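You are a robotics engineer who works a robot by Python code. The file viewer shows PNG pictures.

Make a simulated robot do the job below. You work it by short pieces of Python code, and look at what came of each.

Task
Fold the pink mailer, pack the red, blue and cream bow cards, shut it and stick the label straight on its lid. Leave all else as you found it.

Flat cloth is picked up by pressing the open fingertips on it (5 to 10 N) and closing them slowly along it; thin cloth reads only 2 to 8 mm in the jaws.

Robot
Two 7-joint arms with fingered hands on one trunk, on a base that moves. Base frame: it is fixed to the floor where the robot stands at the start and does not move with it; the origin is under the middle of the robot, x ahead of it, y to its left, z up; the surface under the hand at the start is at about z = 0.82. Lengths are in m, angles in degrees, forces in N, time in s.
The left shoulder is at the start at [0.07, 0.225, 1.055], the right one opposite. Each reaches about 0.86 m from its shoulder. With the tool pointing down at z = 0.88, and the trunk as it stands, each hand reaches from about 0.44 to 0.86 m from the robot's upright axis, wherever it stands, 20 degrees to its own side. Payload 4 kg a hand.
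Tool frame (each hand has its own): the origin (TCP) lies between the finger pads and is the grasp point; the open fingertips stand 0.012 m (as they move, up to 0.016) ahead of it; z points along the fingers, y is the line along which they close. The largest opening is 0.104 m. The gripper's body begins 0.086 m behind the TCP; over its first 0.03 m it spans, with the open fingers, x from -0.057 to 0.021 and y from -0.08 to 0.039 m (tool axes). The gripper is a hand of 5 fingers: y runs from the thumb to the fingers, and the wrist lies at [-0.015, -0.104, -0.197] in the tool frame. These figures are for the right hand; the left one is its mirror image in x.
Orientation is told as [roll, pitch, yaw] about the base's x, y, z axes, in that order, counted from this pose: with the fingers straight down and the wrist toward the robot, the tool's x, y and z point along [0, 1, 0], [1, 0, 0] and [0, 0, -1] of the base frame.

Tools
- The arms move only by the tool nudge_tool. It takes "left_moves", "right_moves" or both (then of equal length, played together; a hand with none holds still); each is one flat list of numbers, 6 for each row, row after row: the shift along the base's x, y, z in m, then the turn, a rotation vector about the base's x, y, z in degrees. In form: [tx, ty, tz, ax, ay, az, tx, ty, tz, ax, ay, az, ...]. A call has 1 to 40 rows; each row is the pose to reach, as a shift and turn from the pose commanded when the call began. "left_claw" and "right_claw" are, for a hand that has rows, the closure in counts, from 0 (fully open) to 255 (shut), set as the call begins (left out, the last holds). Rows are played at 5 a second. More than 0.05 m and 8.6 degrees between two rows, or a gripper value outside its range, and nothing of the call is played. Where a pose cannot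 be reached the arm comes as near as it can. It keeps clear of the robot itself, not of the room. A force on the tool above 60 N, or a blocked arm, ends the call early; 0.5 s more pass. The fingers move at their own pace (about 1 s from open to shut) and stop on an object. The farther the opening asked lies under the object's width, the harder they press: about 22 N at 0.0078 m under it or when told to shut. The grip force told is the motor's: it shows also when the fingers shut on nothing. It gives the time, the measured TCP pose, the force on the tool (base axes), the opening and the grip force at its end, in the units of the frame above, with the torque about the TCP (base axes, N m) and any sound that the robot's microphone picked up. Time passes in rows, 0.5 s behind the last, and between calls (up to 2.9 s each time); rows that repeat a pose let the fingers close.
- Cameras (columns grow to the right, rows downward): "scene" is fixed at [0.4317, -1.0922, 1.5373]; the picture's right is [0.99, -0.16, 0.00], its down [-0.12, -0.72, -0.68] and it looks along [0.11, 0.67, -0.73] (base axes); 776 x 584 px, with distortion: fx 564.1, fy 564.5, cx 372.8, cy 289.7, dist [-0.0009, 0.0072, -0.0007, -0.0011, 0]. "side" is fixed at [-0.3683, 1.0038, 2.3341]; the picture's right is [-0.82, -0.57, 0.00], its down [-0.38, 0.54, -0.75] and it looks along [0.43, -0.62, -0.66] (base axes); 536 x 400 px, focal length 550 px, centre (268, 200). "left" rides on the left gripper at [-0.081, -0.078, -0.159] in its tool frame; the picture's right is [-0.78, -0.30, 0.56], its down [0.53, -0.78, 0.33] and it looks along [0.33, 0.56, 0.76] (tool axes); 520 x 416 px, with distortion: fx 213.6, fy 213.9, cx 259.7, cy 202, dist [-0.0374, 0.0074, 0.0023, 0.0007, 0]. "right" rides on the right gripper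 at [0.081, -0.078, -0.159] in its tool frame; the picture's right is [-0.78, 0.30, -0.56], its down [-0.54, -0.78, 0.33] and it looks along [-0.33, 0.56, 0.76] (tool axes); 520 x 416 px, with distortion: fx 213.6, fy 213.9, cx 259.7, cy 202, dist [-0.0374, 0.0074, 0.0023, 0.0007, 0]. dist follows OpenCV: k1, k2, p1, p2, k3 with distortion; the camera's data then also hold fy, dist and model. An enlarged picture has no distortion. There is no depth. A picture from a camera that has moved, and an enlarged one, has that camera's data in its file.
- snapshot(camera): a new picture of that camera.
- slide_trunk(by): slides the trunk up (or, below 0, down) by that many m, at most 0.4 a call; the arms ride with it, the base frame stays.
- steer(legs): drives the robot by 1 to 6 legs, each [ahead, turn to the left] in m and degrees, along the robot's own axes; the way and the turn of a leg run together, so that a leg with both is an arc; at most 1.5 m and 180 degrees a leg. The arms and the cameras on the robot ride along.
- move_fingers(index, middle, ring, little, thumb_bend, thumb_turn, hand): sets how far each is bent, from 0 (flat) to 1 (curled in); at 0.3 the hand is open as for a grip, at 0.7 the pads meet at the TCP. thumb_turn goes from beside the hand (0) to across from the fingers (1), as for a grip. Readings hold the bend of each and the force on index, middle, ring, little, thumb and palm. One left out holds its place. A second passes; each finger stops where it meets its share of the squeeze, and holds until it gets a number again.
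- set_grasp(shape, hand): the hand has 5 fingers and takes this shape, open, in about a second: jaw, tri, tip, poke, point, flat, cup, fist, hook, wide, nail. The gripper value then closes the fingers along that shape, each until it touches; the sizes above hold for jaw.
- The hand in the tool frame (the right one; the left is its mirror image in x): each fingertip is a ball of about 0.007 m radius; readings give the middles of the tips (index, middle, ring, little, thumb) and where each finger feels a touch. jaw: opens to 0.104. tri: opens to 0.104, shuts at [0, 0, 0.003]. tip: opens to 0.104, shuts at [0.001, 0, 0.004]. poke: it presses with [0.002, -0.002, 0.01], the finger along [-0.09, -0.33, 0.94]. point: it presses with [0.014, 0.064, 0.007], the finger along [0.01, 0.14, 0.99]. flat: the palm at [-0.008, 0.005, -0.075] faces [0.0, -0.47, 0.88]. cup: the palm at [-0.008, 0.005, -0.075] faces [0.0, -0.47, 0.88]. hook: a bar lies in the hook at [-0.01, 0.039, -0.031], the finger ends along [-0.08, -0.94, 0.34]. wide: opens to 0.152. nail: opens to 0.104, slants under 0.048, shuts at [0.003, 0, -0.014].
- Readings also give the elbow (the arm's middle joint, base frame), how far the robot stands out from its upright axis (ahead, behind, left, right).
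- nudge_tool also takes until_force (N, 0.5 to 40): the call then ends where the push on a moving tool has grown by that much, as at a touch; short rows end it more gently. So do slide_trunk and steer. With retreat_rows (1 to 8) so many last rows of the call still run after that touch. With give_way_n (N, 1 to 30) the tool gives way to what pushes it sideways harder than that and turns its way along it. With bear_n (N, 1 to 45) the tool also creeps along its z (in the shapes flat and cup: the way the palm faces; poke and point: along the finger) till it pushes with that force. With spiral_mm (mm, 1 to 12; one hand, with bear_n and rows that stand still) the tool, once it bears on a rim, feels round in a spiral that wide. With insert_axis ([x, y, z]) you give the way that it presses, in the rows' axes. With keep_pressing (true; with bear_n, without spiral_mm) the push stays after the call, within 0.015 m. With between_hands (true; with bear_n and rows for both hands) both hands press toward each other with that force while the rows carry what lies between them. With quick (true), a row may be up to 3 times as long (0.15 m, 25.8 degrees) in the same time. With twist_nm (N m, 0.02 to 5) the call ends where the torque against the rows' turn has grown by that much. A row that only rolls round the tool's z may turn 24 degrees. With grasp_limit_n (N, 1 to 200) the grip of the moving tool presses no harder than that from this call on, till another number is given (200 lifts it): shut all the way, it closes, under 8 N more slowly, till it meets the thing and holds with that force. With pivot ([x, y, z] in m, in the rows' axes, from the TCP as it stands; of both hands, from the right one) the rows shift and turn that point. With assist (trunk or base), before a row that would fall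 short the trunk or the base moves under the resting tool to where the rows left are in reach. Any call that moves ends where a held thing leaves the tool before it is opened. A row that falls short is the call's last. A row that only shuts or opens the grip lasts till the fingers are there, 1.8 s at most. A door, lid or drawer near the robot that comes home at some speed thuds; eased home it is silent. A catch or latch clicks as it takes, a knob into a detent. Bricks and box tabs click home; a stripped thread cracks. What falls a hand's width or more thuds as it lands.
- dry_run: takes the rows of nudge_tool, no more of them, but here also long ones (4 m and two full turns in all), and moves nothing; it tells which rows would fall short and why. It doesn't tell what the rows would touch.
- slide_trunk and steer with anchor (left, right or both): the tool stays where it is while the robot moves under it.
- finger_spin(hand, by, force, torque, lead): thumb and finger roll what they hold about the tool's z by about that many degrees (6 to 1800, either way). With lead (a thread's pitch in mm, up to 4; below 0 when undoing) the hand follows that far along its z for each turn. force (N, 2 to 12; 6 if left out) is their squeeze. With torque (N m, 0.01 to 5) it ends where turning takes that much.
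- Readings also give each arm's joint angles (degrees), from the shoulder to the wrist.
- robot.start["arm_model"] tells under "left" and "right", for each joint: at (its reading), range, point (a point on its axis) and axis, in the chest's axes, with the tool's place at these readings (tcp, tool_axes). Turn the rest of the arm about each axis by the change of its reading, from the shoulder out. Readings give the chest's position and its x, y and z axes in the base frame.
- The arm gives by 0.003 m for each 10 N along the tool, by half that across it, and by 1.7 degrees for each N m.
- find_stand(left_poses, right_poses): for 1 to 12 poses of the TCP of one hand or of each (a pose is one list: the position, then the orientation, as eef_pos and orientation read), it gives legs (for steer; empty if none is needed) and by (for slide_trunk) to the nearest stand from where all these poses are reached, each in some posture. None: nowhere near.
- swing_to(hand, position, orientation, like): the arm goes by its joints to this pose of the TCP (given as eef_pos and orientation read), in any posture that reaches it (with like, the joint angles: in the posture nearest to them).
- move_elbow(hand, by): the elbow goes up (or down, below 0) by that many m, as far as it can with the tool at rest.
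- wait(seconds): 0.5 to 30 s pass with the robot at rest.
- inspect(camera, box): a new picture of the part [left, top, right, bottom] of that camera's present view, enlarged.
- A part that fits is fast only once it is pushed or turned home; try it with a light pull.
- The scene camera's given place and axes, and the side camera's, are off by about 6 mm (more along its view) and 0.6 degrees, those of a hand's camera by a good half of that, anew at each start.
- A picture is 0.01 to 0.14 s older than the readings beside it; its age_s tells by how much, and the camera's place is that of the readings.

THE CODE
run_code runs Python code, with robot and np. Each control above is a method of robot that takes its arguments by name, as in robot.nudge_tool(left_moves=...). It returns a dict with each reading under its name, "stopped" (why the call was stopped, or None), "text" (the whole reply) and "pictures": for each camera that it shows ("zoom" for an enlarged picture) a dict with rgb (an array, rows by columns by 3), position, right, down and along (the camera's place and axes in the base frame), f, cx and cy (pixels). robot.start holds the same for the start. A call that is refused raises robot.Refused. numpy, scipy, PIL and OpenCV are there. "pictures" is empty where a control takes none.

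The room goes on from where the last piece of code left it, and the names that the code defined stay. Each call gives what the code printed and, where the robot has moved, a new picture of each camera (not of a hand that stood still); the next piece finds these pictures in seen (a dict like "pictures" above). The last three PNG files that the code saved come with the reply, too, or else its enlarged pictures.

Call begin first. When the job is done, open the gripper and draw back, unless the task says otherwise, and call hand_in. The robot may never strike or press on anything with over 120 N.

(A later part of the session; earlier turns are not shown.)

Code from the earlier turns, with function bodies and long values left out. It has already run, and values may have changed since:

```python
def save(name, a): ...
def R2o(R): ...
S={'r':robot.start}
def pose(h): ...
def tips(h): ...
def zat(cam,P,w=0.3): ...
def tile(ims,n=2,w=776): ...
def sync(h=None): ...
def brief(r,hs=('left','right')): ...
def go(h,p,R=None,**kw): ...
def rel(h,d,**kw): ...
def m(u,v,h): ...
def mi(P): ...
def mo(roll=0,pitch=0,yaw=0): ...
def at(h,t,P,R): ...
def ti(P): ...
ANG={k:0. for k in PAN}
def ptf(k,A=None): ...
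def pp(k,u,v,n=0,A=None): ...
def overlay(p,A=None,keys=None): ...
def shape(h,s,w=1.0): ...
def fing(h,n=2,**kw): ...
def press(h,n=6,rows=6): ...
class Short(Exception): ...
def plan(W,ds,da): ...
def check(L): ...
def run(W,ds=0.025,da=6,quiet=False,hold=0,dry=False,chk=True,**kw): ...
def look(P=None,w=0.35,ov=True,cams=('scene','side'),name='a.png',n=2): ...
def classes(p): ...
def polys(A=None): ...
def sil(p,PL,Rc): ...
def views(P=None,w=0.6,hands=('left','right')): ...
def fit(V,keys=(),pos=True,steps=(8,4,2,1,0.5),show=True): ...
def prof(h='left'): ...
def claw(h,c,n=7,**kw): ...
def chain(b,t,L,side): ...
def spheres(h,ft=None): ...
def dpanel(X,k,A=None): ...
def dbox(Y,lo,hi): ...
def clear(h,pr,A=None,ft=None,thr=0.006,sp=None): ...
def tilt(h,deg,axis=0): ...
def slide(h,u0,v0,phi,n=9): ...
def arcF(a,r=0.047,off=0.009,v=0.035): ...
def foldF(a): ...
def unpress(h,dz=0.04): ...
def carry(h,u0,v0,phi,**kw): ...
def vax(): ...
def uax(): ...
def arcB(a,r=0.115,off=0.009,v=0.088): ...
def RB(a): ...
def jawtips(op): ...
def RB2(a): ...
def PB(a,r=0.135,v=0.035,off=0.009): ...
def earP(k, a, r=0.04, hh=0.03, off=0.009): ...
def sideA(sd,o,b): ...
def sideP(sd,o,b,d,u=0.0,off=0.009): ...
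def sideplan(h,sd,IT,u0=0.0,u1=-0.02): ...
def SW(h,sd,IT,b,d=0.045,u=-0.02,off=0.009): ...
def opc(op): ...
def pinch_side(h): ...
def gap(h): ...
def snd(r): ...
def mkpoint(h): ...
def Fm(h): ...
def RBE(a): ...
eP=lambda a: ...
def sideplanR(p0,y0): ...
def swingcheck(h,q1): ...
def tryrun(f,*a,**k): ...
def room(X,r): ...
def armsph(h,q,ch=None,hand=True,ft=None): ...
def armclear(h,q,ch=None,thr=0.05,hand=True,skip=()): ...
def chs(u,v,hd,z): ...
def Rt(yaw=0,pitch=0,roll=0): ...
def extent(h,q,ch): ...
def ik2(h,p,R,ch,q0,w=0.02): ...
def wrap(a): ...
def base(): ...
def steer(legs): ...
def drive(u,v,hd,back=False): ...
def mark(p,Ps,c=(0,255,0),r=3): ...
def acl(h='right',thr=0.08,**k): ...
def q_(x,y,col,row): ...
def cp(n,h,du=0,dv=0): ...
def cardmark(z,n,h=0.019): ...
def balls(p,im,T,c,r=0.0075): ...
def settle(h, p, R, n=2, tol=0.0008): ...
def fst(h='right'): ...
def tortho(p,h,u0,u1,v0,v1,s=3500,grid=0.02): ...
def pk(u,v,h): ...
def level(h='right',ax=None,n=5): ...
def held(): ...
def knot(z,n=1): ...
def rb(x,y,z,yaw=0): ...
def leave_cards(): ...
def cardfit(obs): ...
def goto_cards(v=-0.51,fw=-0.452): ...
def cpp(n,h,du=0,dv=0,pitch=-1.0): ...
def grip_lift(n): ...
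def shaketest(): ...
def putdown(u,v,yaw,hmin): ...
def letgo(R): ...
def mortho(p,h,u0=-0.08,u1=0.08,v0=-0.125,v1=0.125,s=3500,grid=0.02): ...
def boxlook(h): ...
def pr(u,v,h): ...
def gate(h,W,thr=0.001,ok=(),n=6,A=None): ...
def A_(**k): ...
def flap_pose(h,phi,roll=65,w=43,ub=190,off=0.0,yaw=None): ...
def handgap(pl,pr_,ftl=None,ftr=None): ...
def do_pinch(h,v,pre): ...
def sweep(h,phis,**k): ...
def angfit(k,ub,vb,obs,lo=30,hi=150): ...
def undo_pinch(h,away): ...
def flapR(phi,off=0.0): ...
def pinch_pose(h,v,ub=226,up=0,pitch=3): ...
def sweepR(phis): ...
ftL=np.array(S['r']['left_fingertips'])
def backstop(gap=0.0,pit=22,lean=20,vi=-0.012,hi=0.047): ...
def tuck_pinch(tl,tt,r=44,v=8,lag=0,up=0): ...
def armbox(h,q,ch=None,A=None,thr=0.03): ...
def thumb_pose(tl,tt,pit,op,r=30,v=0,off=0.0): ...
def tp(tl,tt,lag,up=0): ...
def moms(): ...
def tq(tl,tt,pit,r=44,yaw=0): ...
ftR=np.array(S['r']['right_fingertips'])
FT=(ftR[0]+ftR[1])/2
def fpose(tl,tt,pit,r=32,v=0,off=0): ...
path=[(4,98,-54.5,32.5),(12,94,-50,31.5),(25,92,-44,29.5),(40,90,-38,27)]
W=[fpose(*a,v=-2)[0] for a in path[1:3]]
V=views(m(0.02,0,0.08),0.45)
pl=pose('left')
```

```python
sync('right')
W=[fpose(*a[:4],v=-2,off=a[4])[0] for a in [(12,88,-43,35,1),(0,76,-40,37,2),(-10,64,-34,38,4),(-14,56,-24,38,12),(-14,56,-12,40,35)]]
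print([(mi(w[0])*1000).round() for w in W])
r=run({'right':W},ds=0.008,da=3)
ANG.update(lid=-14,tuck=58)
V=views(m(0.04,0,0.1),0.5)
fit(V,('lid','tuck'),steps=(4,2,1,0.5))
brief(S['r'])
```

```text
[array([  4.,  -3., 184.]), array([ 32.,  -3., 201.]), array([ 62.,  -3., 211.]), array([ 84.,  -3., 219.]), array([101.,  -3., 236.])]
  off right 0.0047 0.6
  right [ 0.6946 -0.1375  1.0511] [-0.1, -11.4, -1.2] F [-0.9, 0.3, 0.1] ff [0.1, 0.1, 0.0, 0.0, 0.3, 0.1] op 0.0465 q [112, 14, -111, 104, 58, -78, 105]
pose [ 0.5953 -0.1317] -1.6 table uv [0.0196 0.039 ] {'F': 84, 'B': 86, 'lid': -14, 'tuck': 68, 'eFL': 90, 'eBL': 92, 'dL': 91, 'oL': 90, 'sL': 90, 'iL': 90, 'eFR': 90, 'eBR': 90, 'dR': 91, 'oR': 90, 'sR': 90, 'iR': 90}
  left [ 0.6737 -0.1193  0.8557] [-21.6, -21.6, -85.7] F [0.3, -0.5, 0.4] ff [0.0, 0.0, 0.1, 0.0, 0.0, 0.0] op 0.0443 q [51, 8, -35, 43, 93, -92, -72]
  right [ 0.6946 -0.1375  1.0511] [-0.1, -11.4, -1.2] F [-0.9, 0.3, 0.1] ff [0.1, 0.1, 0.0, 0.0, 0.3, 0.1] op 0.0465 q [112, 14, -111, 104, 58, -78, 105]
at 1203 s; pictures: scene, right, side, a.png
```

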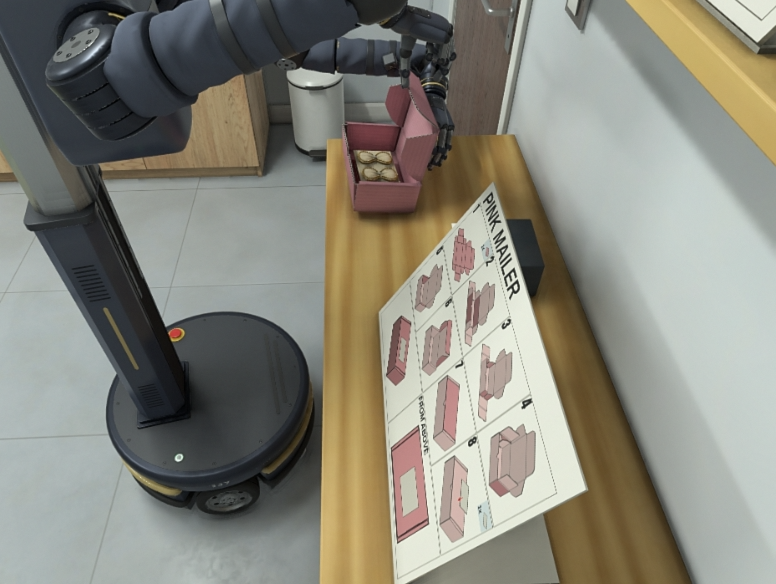

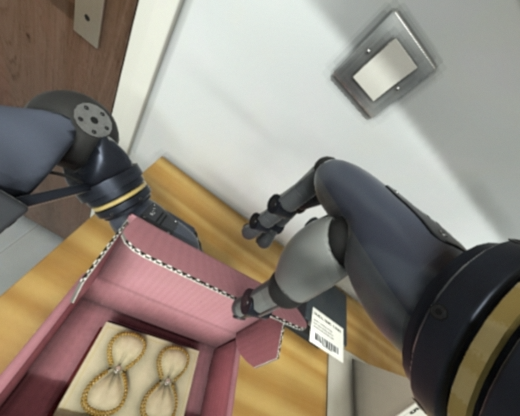

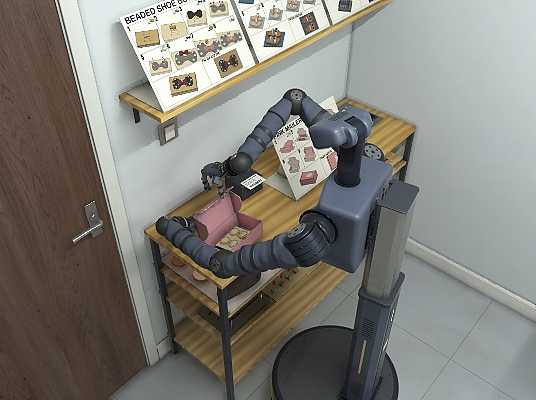

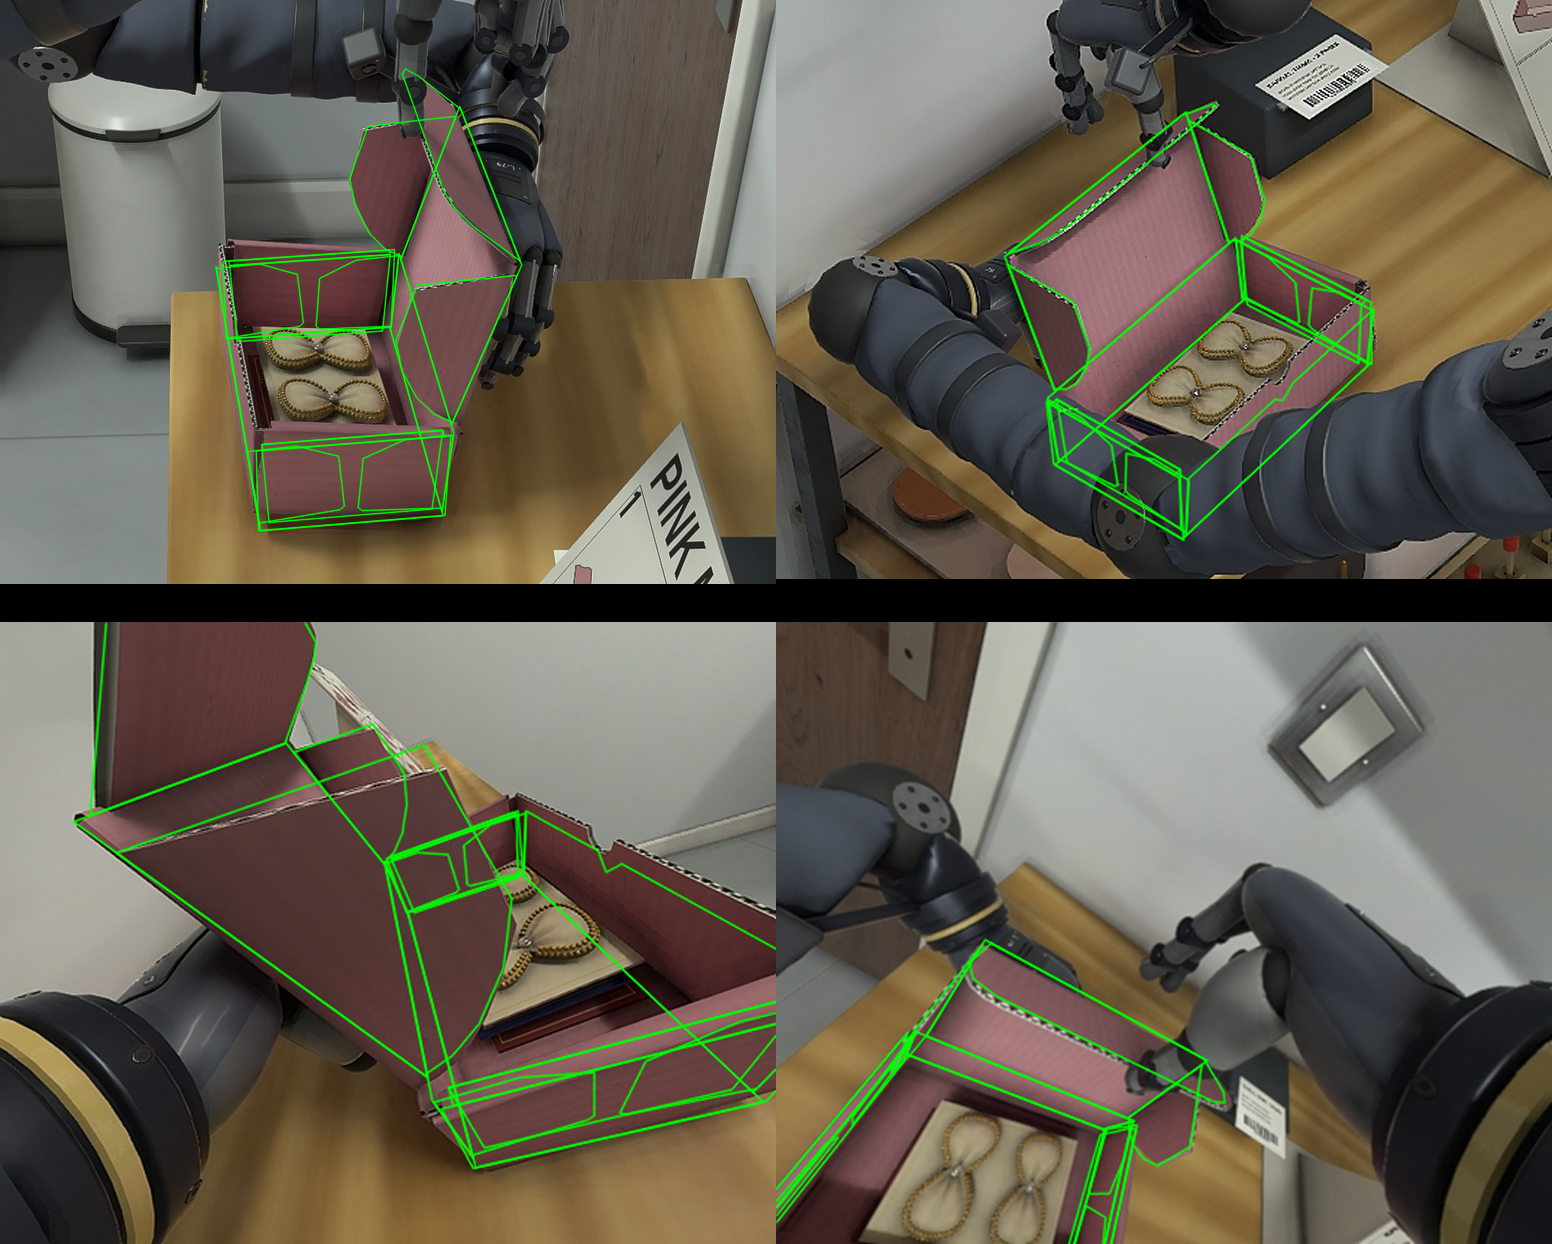

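```python
sync('right')
r=rel('right',-uax()*0.028+np.array([0,0,0.002]),ds=0.003)
r=rel('right',-uax()*0.005+np.array([0,0,0.035]),ds=0.01)
ANG.update(lid=-10,tuck=66)
V=views(m(0.04,0,0.1),0.5)
fit(V,('lid','tuck','F','B'),steps=(4,2,1,0.5))
brief(S['r'])
```

```text
right [ 0.6688 -0.1365  1.054 ] [-0.1, -11.5, -1.2] F [-0.1, 0.4, 0.0] ff [0.1, 0.1, 0.0, 0.0, 0.0, 0.0] op 0.0423 q [112, 13, -110, 109, 58, -81, 109]
  right [ 0.6626 -0.1366  1.0898] [-0.1, -11.5, -1.2] F [0.2, -0.4, 0.2] ff [0.0, 0.0, 0.0, 0.0, 0.1, 0.0] op 0.0423 q [116, 14, -107, 110, 63, -82, 106]
pose [ 0.5883 -0.1317] -1.6 table uv [0.0127 0.0382] {'F': 86, 'B': 86, 'lid': 0, 'tuck': 67, 'eFL': 90, 'eBL': 92, 'dL': 91, 'oL': 90, 'sL': 90, 'iL': 90, 'eFR': 90, 'eBR': 90, 'dR': 91, 'oR': 90, 'sR': 90, 'iR': 90}
  left [ 0.6735 -0.119   0.8559] [-21.6, -21.5, -85.7] F [-0.7, -0.4, -0.2] ff [0.1, 0.0, 0.0, 0.0, 0.1, 0.0] op 0.0443 q [51, 8, -35, 43, 93, -92, -72]
  right [ 0.6626 -0.1366  1.0898] [-0.1, -11.5, -1.2] F [0.2, -0.4, 0.2] ff [0.0, 0.0, 0.0, 0.0, 0.1, 0.0] op 0.0423 q [116, 14, -107, 110, 63, -82, 106]
at 1206 s; pictures: scene, right, side, a.png
```

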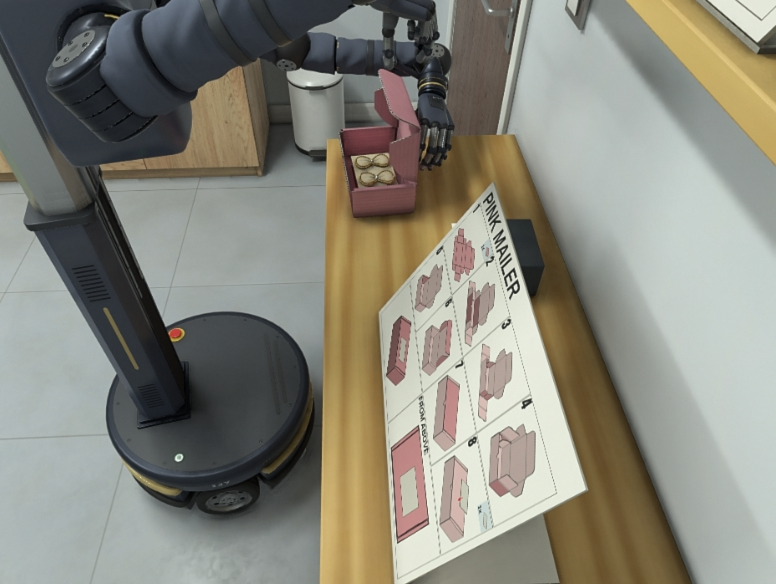

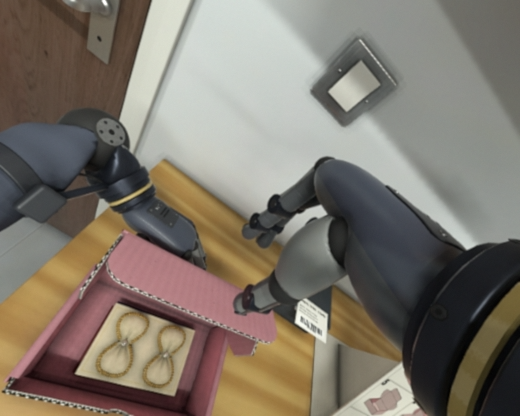

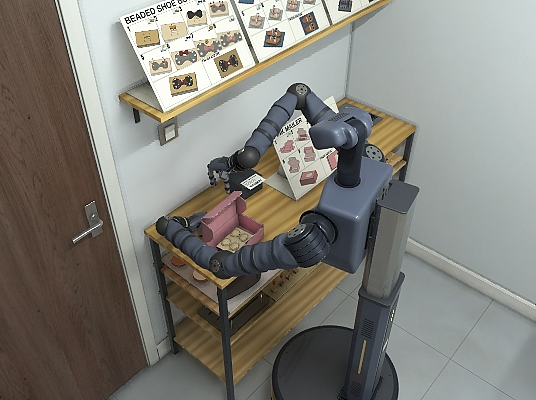

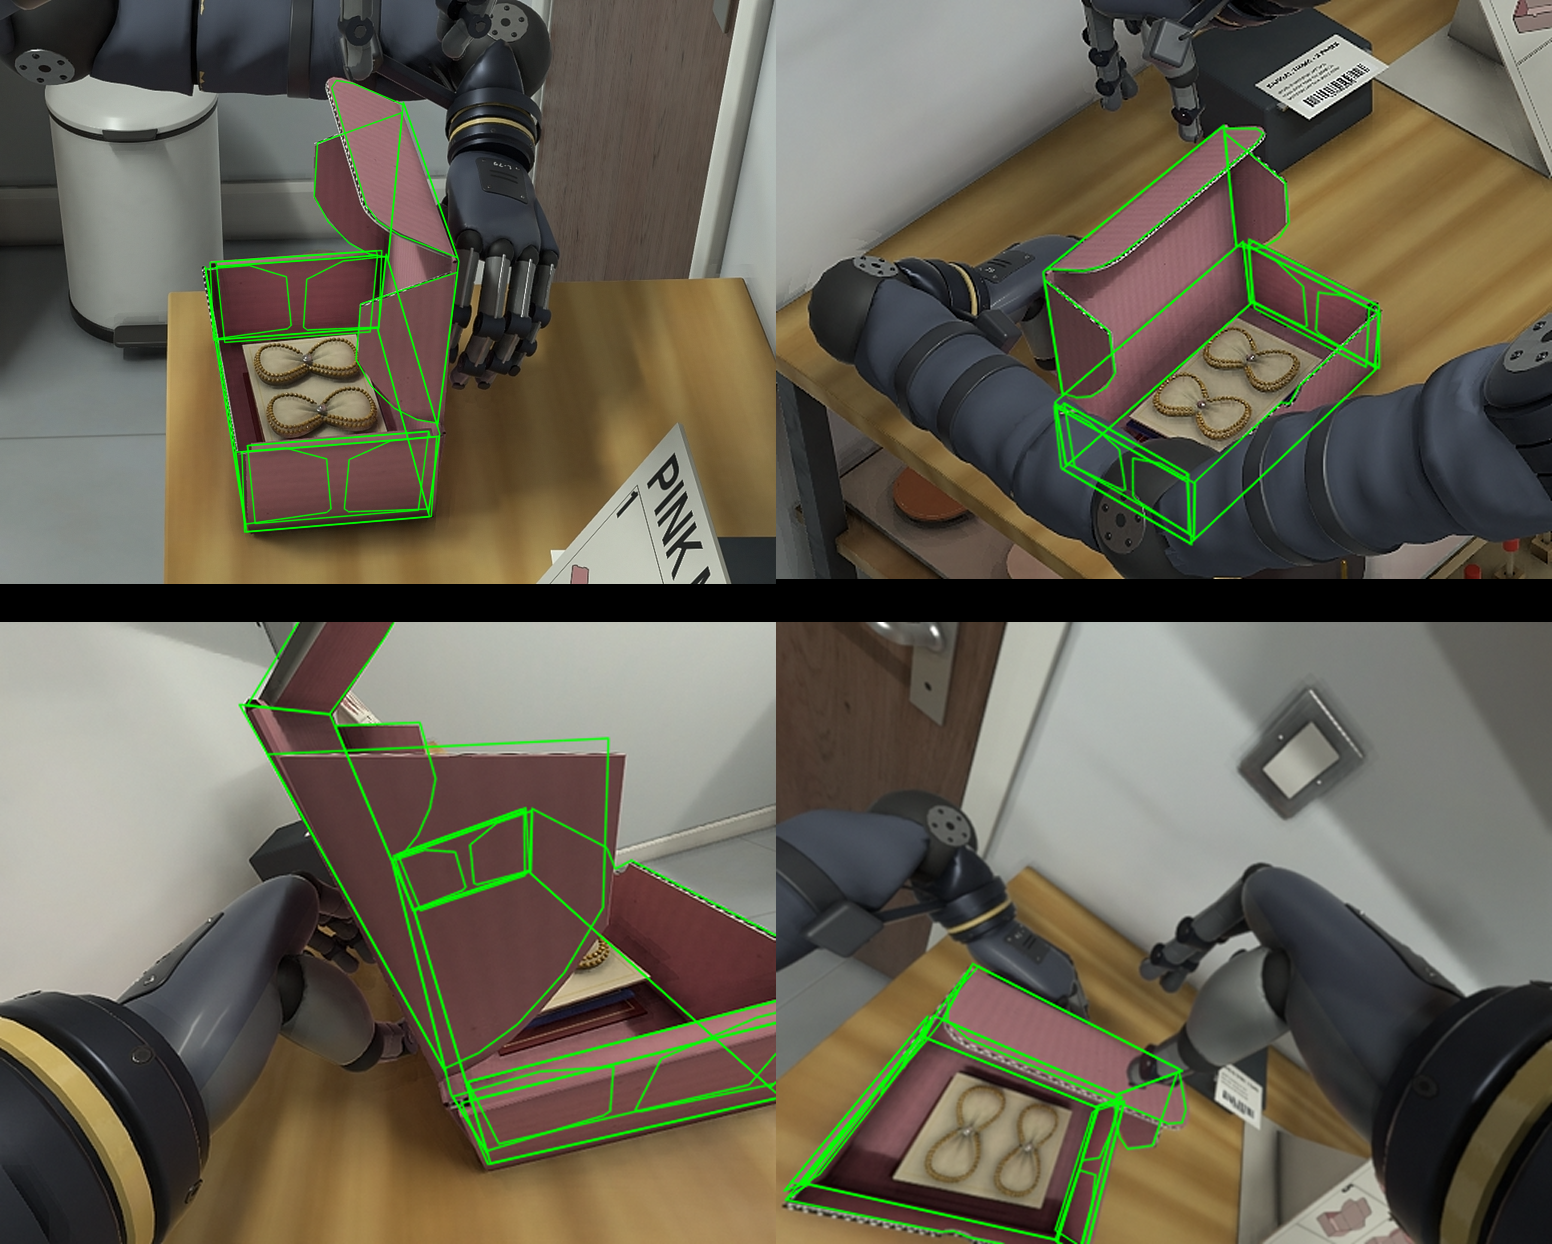

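```python
ftR=np.array(S['r']['right_fingertips']); FT=(ftR[0]+ftR[1])/2; TT=ftR[4]
print(ftR, np.linalg.norm((FT-TT)[1:]))
def cpose(tl,tt,r=22,pmax=18,v=0,off=0.0,foff=0.0):
    A=A_(lid=tl,tuck=tt); P=pp('tuck',237+r,v,-8.8-off,A)
    n=(pp('lid',200,0,-1000,A)-pp('lid',200,0,0,A)); c=pp('lid',237,0,-8.3-foff,A)
    for pit in np.arange(-60,pmax+0.01,0.25):
        R=mo(0,pit,0); q=at('right',TT,P,R); f=q[0]+R@FT
        if (f-c)@n<=0: break
    d=(pp('lid',237,0,0,A)-pp('lid',236,0,0,A))*1000
    return q,A,pit,(c-f)@d*1000,(f-c)@n*1000
BS=backstop(gap=0.001,pit=22,lean=20)
print('backstop',clear('left',BS,thr=0.01))
CP=[(0,67,22,18,-3,25),(0,67,22,18,-3,0),(15,73,22,18,-3,0),(30,78,22,18,-3,0),(45,82,22,18,-3,0),(55,90,22,18,-3,0),(61,97,22,18,-3,0),(66,98,22,18,-3,0),(72,97,22,18,-3,0)]
for a in CP:
    q,A,pit,aa,gap=cpose(*a); print(a,(mi(q[0])*1000).round(1),'pit',pit,'a',round(aa),'gap',round(gap,1),clear('right',q,A=A,thr=0.006),handgap(BS,q))
sync()
run({'right':[cpose(*a)[0] for a in CP]},ds=0.02,da=5,dry=True)
```

```text
[[ 0.0106  0.0033  0.0035]
 [-0.0071  0.0043  0.0044]
 [-0.025  -0.0039 -0.0654]
 [-0.0362 -0.0059 -0.0712]
 [-0.0064 -0.052   0.0031]] 0.0558064736388172
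backstop {'B': ('ind2', 0.0), 'lid': ('ind1', 2.9)}
(0, 67, 22, 18, -3, 25) [116.    3.4 206.3] pit 18.0 a -25 gap 38.5 {} ('palm', 'ind2', 61)
(0, 67, 22, 18, -3, 0) [104.8   3.4 183.9] pit 18.0 a -2 gap 28.7 {'tuck': ('thumb2', -0.7)} ('palm', 'ind2', 37)
(15, 73, 22, 18, -3, 0) [ 69.5   3.4 175. ] pit 18.0 a 13 gap 21.4 {'tuck': ('thumb2', -0.7)} ('palm', 'ind2', 33)
(30, 78, 22, 18, -3, 0) [ 38.6   3.4 157.4] pit 18.0 a 27 gap 11.2 {'tuck': ('thumb2', -0.7)} ('palm', 'mid1', 38)
(45, 82, 22, 18, -3, 0) [ 14.3   3.4 134.1] pit 16.5 a 36 gap -0.0 {'lid': ('mid2', -0.8), 'tuck': ('thumb2', -0.7)} ('ind0', 'mid0', 39)
(55, 90, 22, 18, -3, 0) [  4.5   3.4 123.1] pit 4.75 a 38 gap -0.0 {'lid': ('mid2', -0.8), 'tuck': ('thumb2', -0.7)} ('ind0', 'mid0', 48)
(61, 97, 22, 18, -3, 0) [  0.4   3.4 115.4] pit -2.25 a 40 gap -0.1 {'lid': ('mid2', -0.9), 'tuck': ('thumb2', -0.7)} ('ind0', 'mid0', 53)
(66, 98, 22, 18, -3, 0) [ -3.6   3.4 109.6] pit -7.5 a 41 gap -0.0 {'lid': ('mid2', -0.8), 'tuck': ('thumb2', -0.7)} ('ind0', 'mid1', 58)
(72, 97, 22, 18, -3, 0) [ -8.2   3.4 102.4] pit -13.25 a 40 gap -0.1 {'lid': ('mid2', -0.9), 'tuck': ('thumb2', -0.7)} ('ind0', 'mid1', 62)
dry: ok 23
at 1206 s; pictures: scene, side
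```

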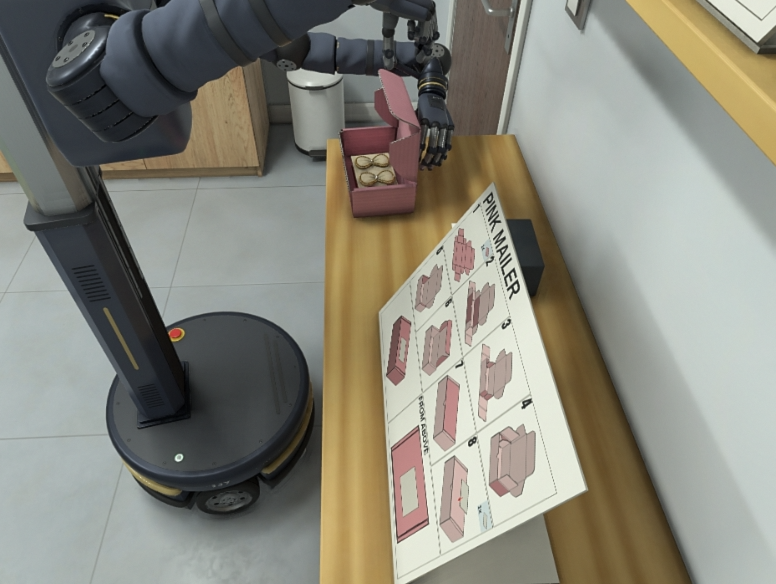

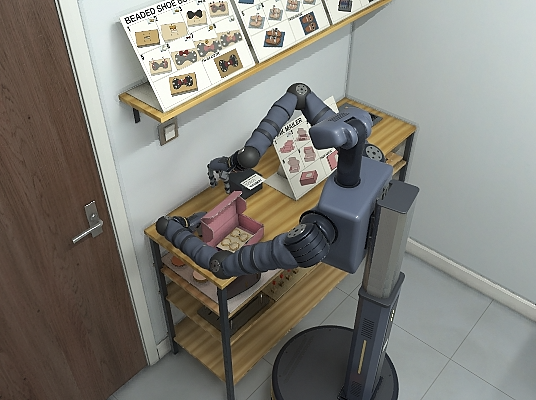

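```python
r=go('left',*backstop(gap=0.0015,pit=22,lean=20),ds=0.003,until_force=1.5)
q0=cpose(0,67,29,18,-3,25)[0]
gate('right',[q0]); r=go('right',*q0,ds=0.02,da=5); acl('right',0.05)
r=go('right',*cpose(0,67,29,18,-3,0)[0],ds=0.008)
W=[cpose(*a)[0] for a in [(8,71,28,18,-3,0),(15,75,27,18,-3,0),(23,79,26,18,-3,0),(31,82,25,18,-3,0)]]
r=run({'right':W},ds=0.006,until_force=7)
ANG.update(lid=31,tuck=82)
V=views(m(0.02,0,0.08),0.45)
fit(V,('lid','tuck'),steps=(4,2,1,0.5))
moms(); brief(S['r']); print((mi(tips('right'))*1000).round(1), S['r']['right_touch'])
```

```text
left [ 0.6645 -0.1177  0.859 ] [-21.6, -21.5, -85.7] F [1.0, -0.5, 0.0] ff [0.5, 0.0, 0.0, 0.1, 0.0, 0.0] op 0.0443 q [49, 10, -34, 48, 93, -92, -69]
  right [ 0.6972 -0.1306  1.0282] [0.0, 18.2, -1.8] F [1.6, -1.0, 0.0] ff [0.0, 0.0, 0.0, 0.0, 0.0, 0.1] op 0.0423 q [104, 12, -103, 81, 87, -78, 77]
  clear right {'SHELF': ('fore', 35)} elbow [-0.001 -0.264  0.463]
  right [ 0.6608 -0.1283  1.0655] [0.8, -59.8, -2.1] F [0.0, 0.5, 0.2] ff [0.0, 0.1, 0.1, 0.0, 0.0, 0.0] op 0.0421 q [112, -10, -134, 116, 25, -115, 145]
  right [ 0.62   -0.1306  0.9747] [-0.1, 18.0, -1.5] F [0.1, 0.6, 3.2] ff [0.4, 1.9, 0.0, 0.0, 2.6, 0.0] op 0.0439 q [101, 14, -106, 98, 80, -76, 94]
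pose [ 0.5833 -0.1297] -0.8 table uv [0.0075 0.0397] {'F': 86, 'B': 86, 'lid': 25, 'tuck': 86, 'eFL': 90, 'eBL': 92, 'dL': 91, 'oL': 90, 'sL': 90, 'iL': 90, 'eFR': 90, 'eBR': 90, 'dR': 91, 'oR': 90, 'sR': 90, 'iR': 90}
F [0.1 0.6 3.2] T [-0.01  0.07  0.  ] {'tuck': 0.018, 'lid': 0.163}
  left [ 0.663  -0.1172  0.8591] [-21.5, -21.6, -85.6] F [0.4, -0.4, -0.3] ff [0.0, 0.0, 0.0, 0.0, 0.0, 0.0] op 0.0447 q [49, 10, -34, 48, 93, -92, -70]
  right [ 0.62   -0.1306  0.9747] [-0.1, 18.0, -1.5] F [0.1, 0.6, 3.2] ff [0.4, 1.9, 0.0, 0.0, 2.6, 0.0] op 0.0439 q [101, 14, -106, 98, 80, -76, 94]
[[ 38.9  10.2 150.3]
 [ 38.5  -7.5 149.7]
 [ 52.9 -25.4 218.1]
 [ 52.7 -36.6 224.3]
 [-14.6  -6.  168.4]] [[0.01, -0.0025, 0.0087], [-0.0036, 0.001, 0.012], None, None, [-0.0066, -0.05, 0.0078]]
at 1218 s; pictures: scene, right, left, side, a.png
```

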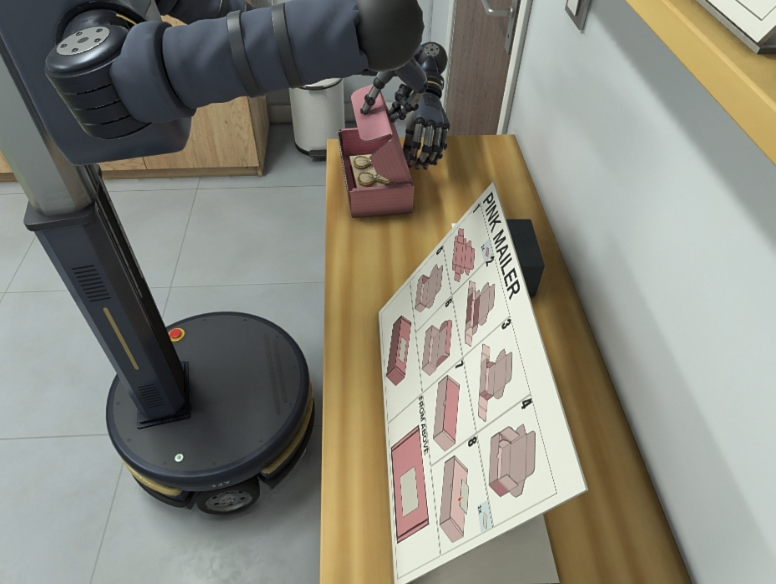

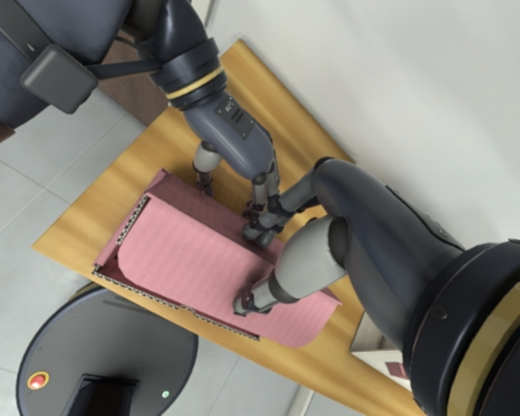

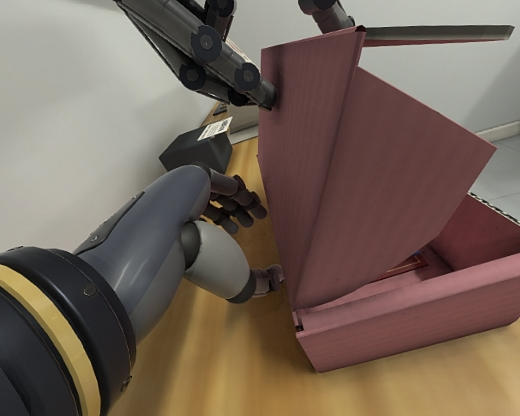

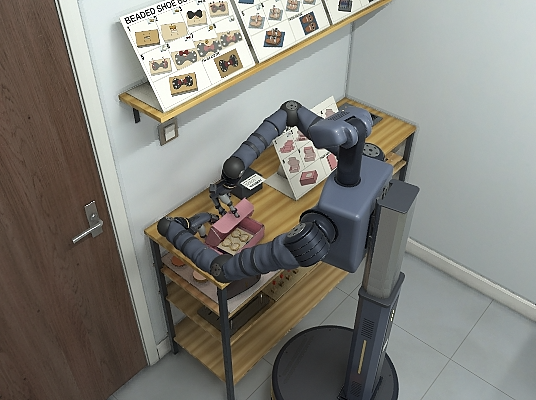

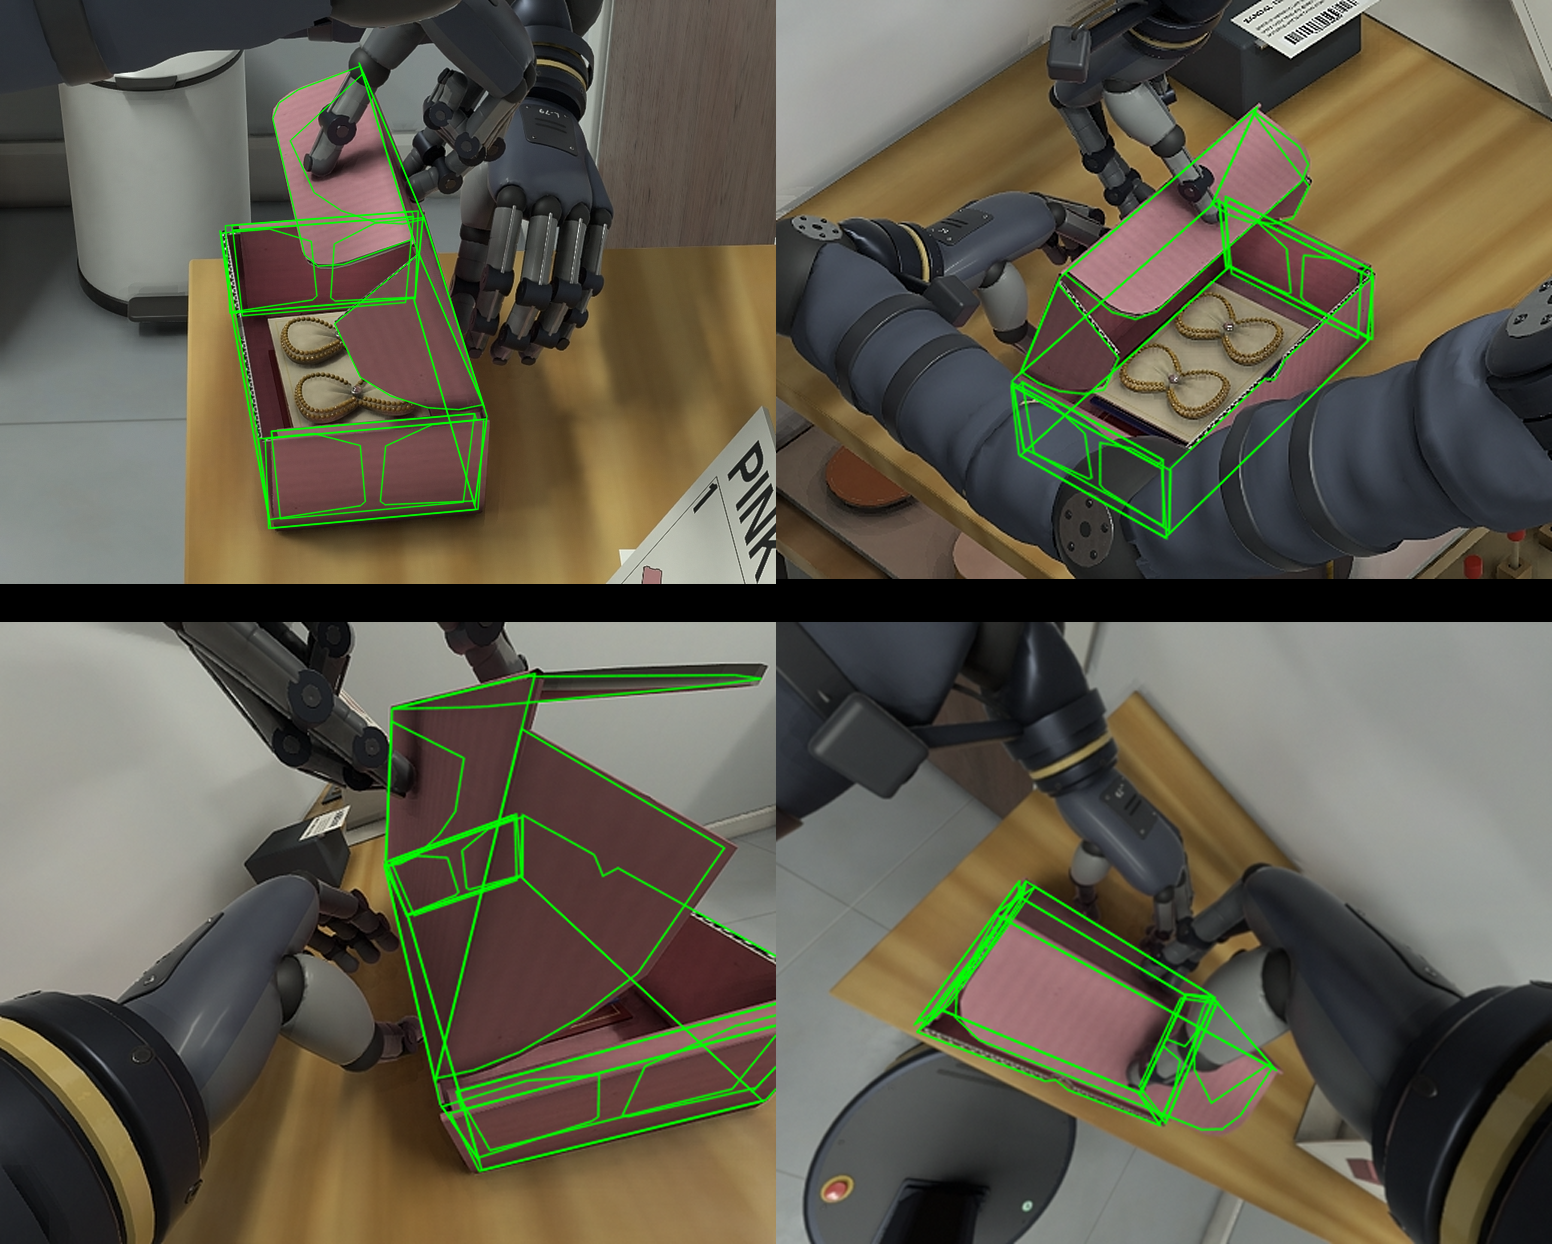

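```python
def cpose(tl,tt,r=22,pmax=18,v=0,off=0.0,foff=0.0):
    A=A_(lid=tl,tuck=tt); P=pp('tuck',237+r,v,-8.3-off,A)
    n=(pp('lid',200,0,-1000,A)-pp('lid',200,0,0,A)); c=pp('lid',237,0,-8.3-foff,A)
    for pit in np.arange(pmax,-40,-0.25):
        R=mo(0,pit,0); q=at('right',TT,P,R); f=q[0]+R@FT
        if (f-c)@n>=0: break
    d=(pp('lid',237,0,0,A)-pp('lid',236,0,0,A))*1000
    return q,A,pit,(c-f)@d*1000,(f-c)@n*1000
ftR=np.array(S['r']['right_fingertips']); FT=(ftR[0]+ftR[1])/2; TT=ftR[4]
print((mi(pose('right')[0])*1000).round(1))
CP=[(25,86,35.6,19,-6),(33,87,33.5,18,-6),(42,89,31.5,18,-6),(50,92,30,18,-6),(58,96,29,18,-6),(66,98,28,18,-6),(72,97,27,18,-6)]
for a in CP:
    q,A,pit,aa,gap=cpose(*a); print(a,(mi(q[0])*1000).round(1),'pit',pit,'a',round(aa),'gap',round(gap,1),clear('right',q,A=A,thr=0.006),handgap(pose('left'),q))
W=[cpose(*a)[0] for a in CP[1:4]]
assert all(abs(R2o(w[1])[1]-8)<13 for w in W)
r=run({'right':W},ds=0.005,da=2.5,until_force=7)
ANG.update(lid=50,tuck=92)
V=views(m(0.0,0,0.08),0.4)
fit(V,('lid','tuck'),steps=(4,2,1,0.5))
moms(); brief(S['r']); print((mi(tips('right'))*1000).round(1), S['r']['right_touch'])
save('b.png',tile([zat('scene',m(0.0,-0.1,0.08),0.2),zat('left',m(0.0,0.1,0.06),0.16),zat('right',m(0.0,0.1,0.07),0.18),zat('side',m(0.0,0.05,0.08),0.25)],2))
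```

```text
[ 36.7  -0.4 154.7]
(25, 86, 35.6, 19, -6) [ 35.9   0.3 156. ] pit 17.0 a 25 gap 0.1 {'lid': ('mid2', -0.7), 'tuck': ('thumb2', -1.2)} ('palm', 'mid1', 42)
(33, 87, 33.5, 18, -6) [ 25.    0.3 148.9] pit 12.0 a 28 gap 0.1 {'lid': ('mid2', -0.8), 'tuck': ('thumb2', -1.2)} ('palm', 'mid1', 46)
(42, 89, 31.5, 18, -6) [ 14.3   0.3 139.7] pit 5.5 a 31 gap 0.1 {'lid': ('mid2', -0.8), 'tuck': ('thumb2', -1.2)} ('palm', 'mid1', 52)
(50, 92, 30, 18, -6) [  6.3   0.3 130.4] pit -1.0 a 34 gap 0.1 {'lid': ('mid2', -0.8), 'tuck': ('thumb2', -1.2)} ('palm', 'mid0', 58)
(58, 96, 29, 18, -6) [ -0.2   0.3 120.5] pit -8.25 a 36 gap 0.1 {'lid': ('mid2', -0.8), 'tuck': ('thumb2', -1.2)} ('ind0', 'mid1', 64)
(66, 98, 28, 18, -6) [ -5.9   0.3 110.3] pit -15.0 a 38 gap 0.0 {'lid': ('mid2', -0.9), 'tuck': ('thumb2', -1.2)} ('ind0', 'mid1', 68)
(72, 97, 27, 18, -6) [ -9.9   0.3 102.8] pit -19.5 a 38 gap 0.0 {'lid': ('mid2', -0.9), 'tuck': ('thumb2', -1.2)} ('ind0', 'mid1', 70)
  right [ 0.5877 -0.1301  0.9513] [0.0, -1.0, -0.7] F [-0.4, -0.3, 2.3] ff [0.1, 0.6, 0.0, 0.1, 1.9, 0.0] op 0.0437 q [102, 10, -113, 115, 56, -82, 119]
pose [ 0.5823 -0.1297] -0.4 table uv [0.0065 0.0396] {'F': 86, 'B': 86, 'lid': 49, 'tuck': 83, 'eFL': 90, 'eBL': 92, 'dL': 91, 'oL': 90, 'sL': 90, 'iL': 90, 'eFR': 90, 'eBR': 90, 'dR': 91, 'oR': 90, 'sR': 90, 'iR': 90}
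F [-0.4 -0.3  2.3] T [-0.05  0.11 -0.05] {'tuck': 0.058, 'lid': 0.216}
  left [ 0.6634 -0.1171  0.8589] [-21.5, -21.6, -85.6] F [0.1, 0.2, -0.2] ff [0.0, 0.0, 0.1, 0.0, 0.1, 0.0] op 0.0447 q [49, 10, -34, 47, 93, -92, -70]
  right [ 0.5877 -0.1301  0.9513] [0.0, -1.0, -0.7] F [-0.4, -0.3, 2.3] ff [0.1, 0.6, 0.0, 0.1, 1.9, 0.0] op 0.0437 q [102, 10, -113, 115, 56, -82, 119]
[[  8.8  10.3 127.9]
 [  9.7  -7.5 127.5]
 [  0.2 -25.3 196.6]
 [ -1.9 -36.5 202.4]
 [-48.5  -5.2 128.2]] [None, [-0.0038, 0.0004, 0.0121], None, None, [-0.0049, -0.0494, 0.0069]]
at 1220 s; pictures: scene, right, side, a.png, b.png
```

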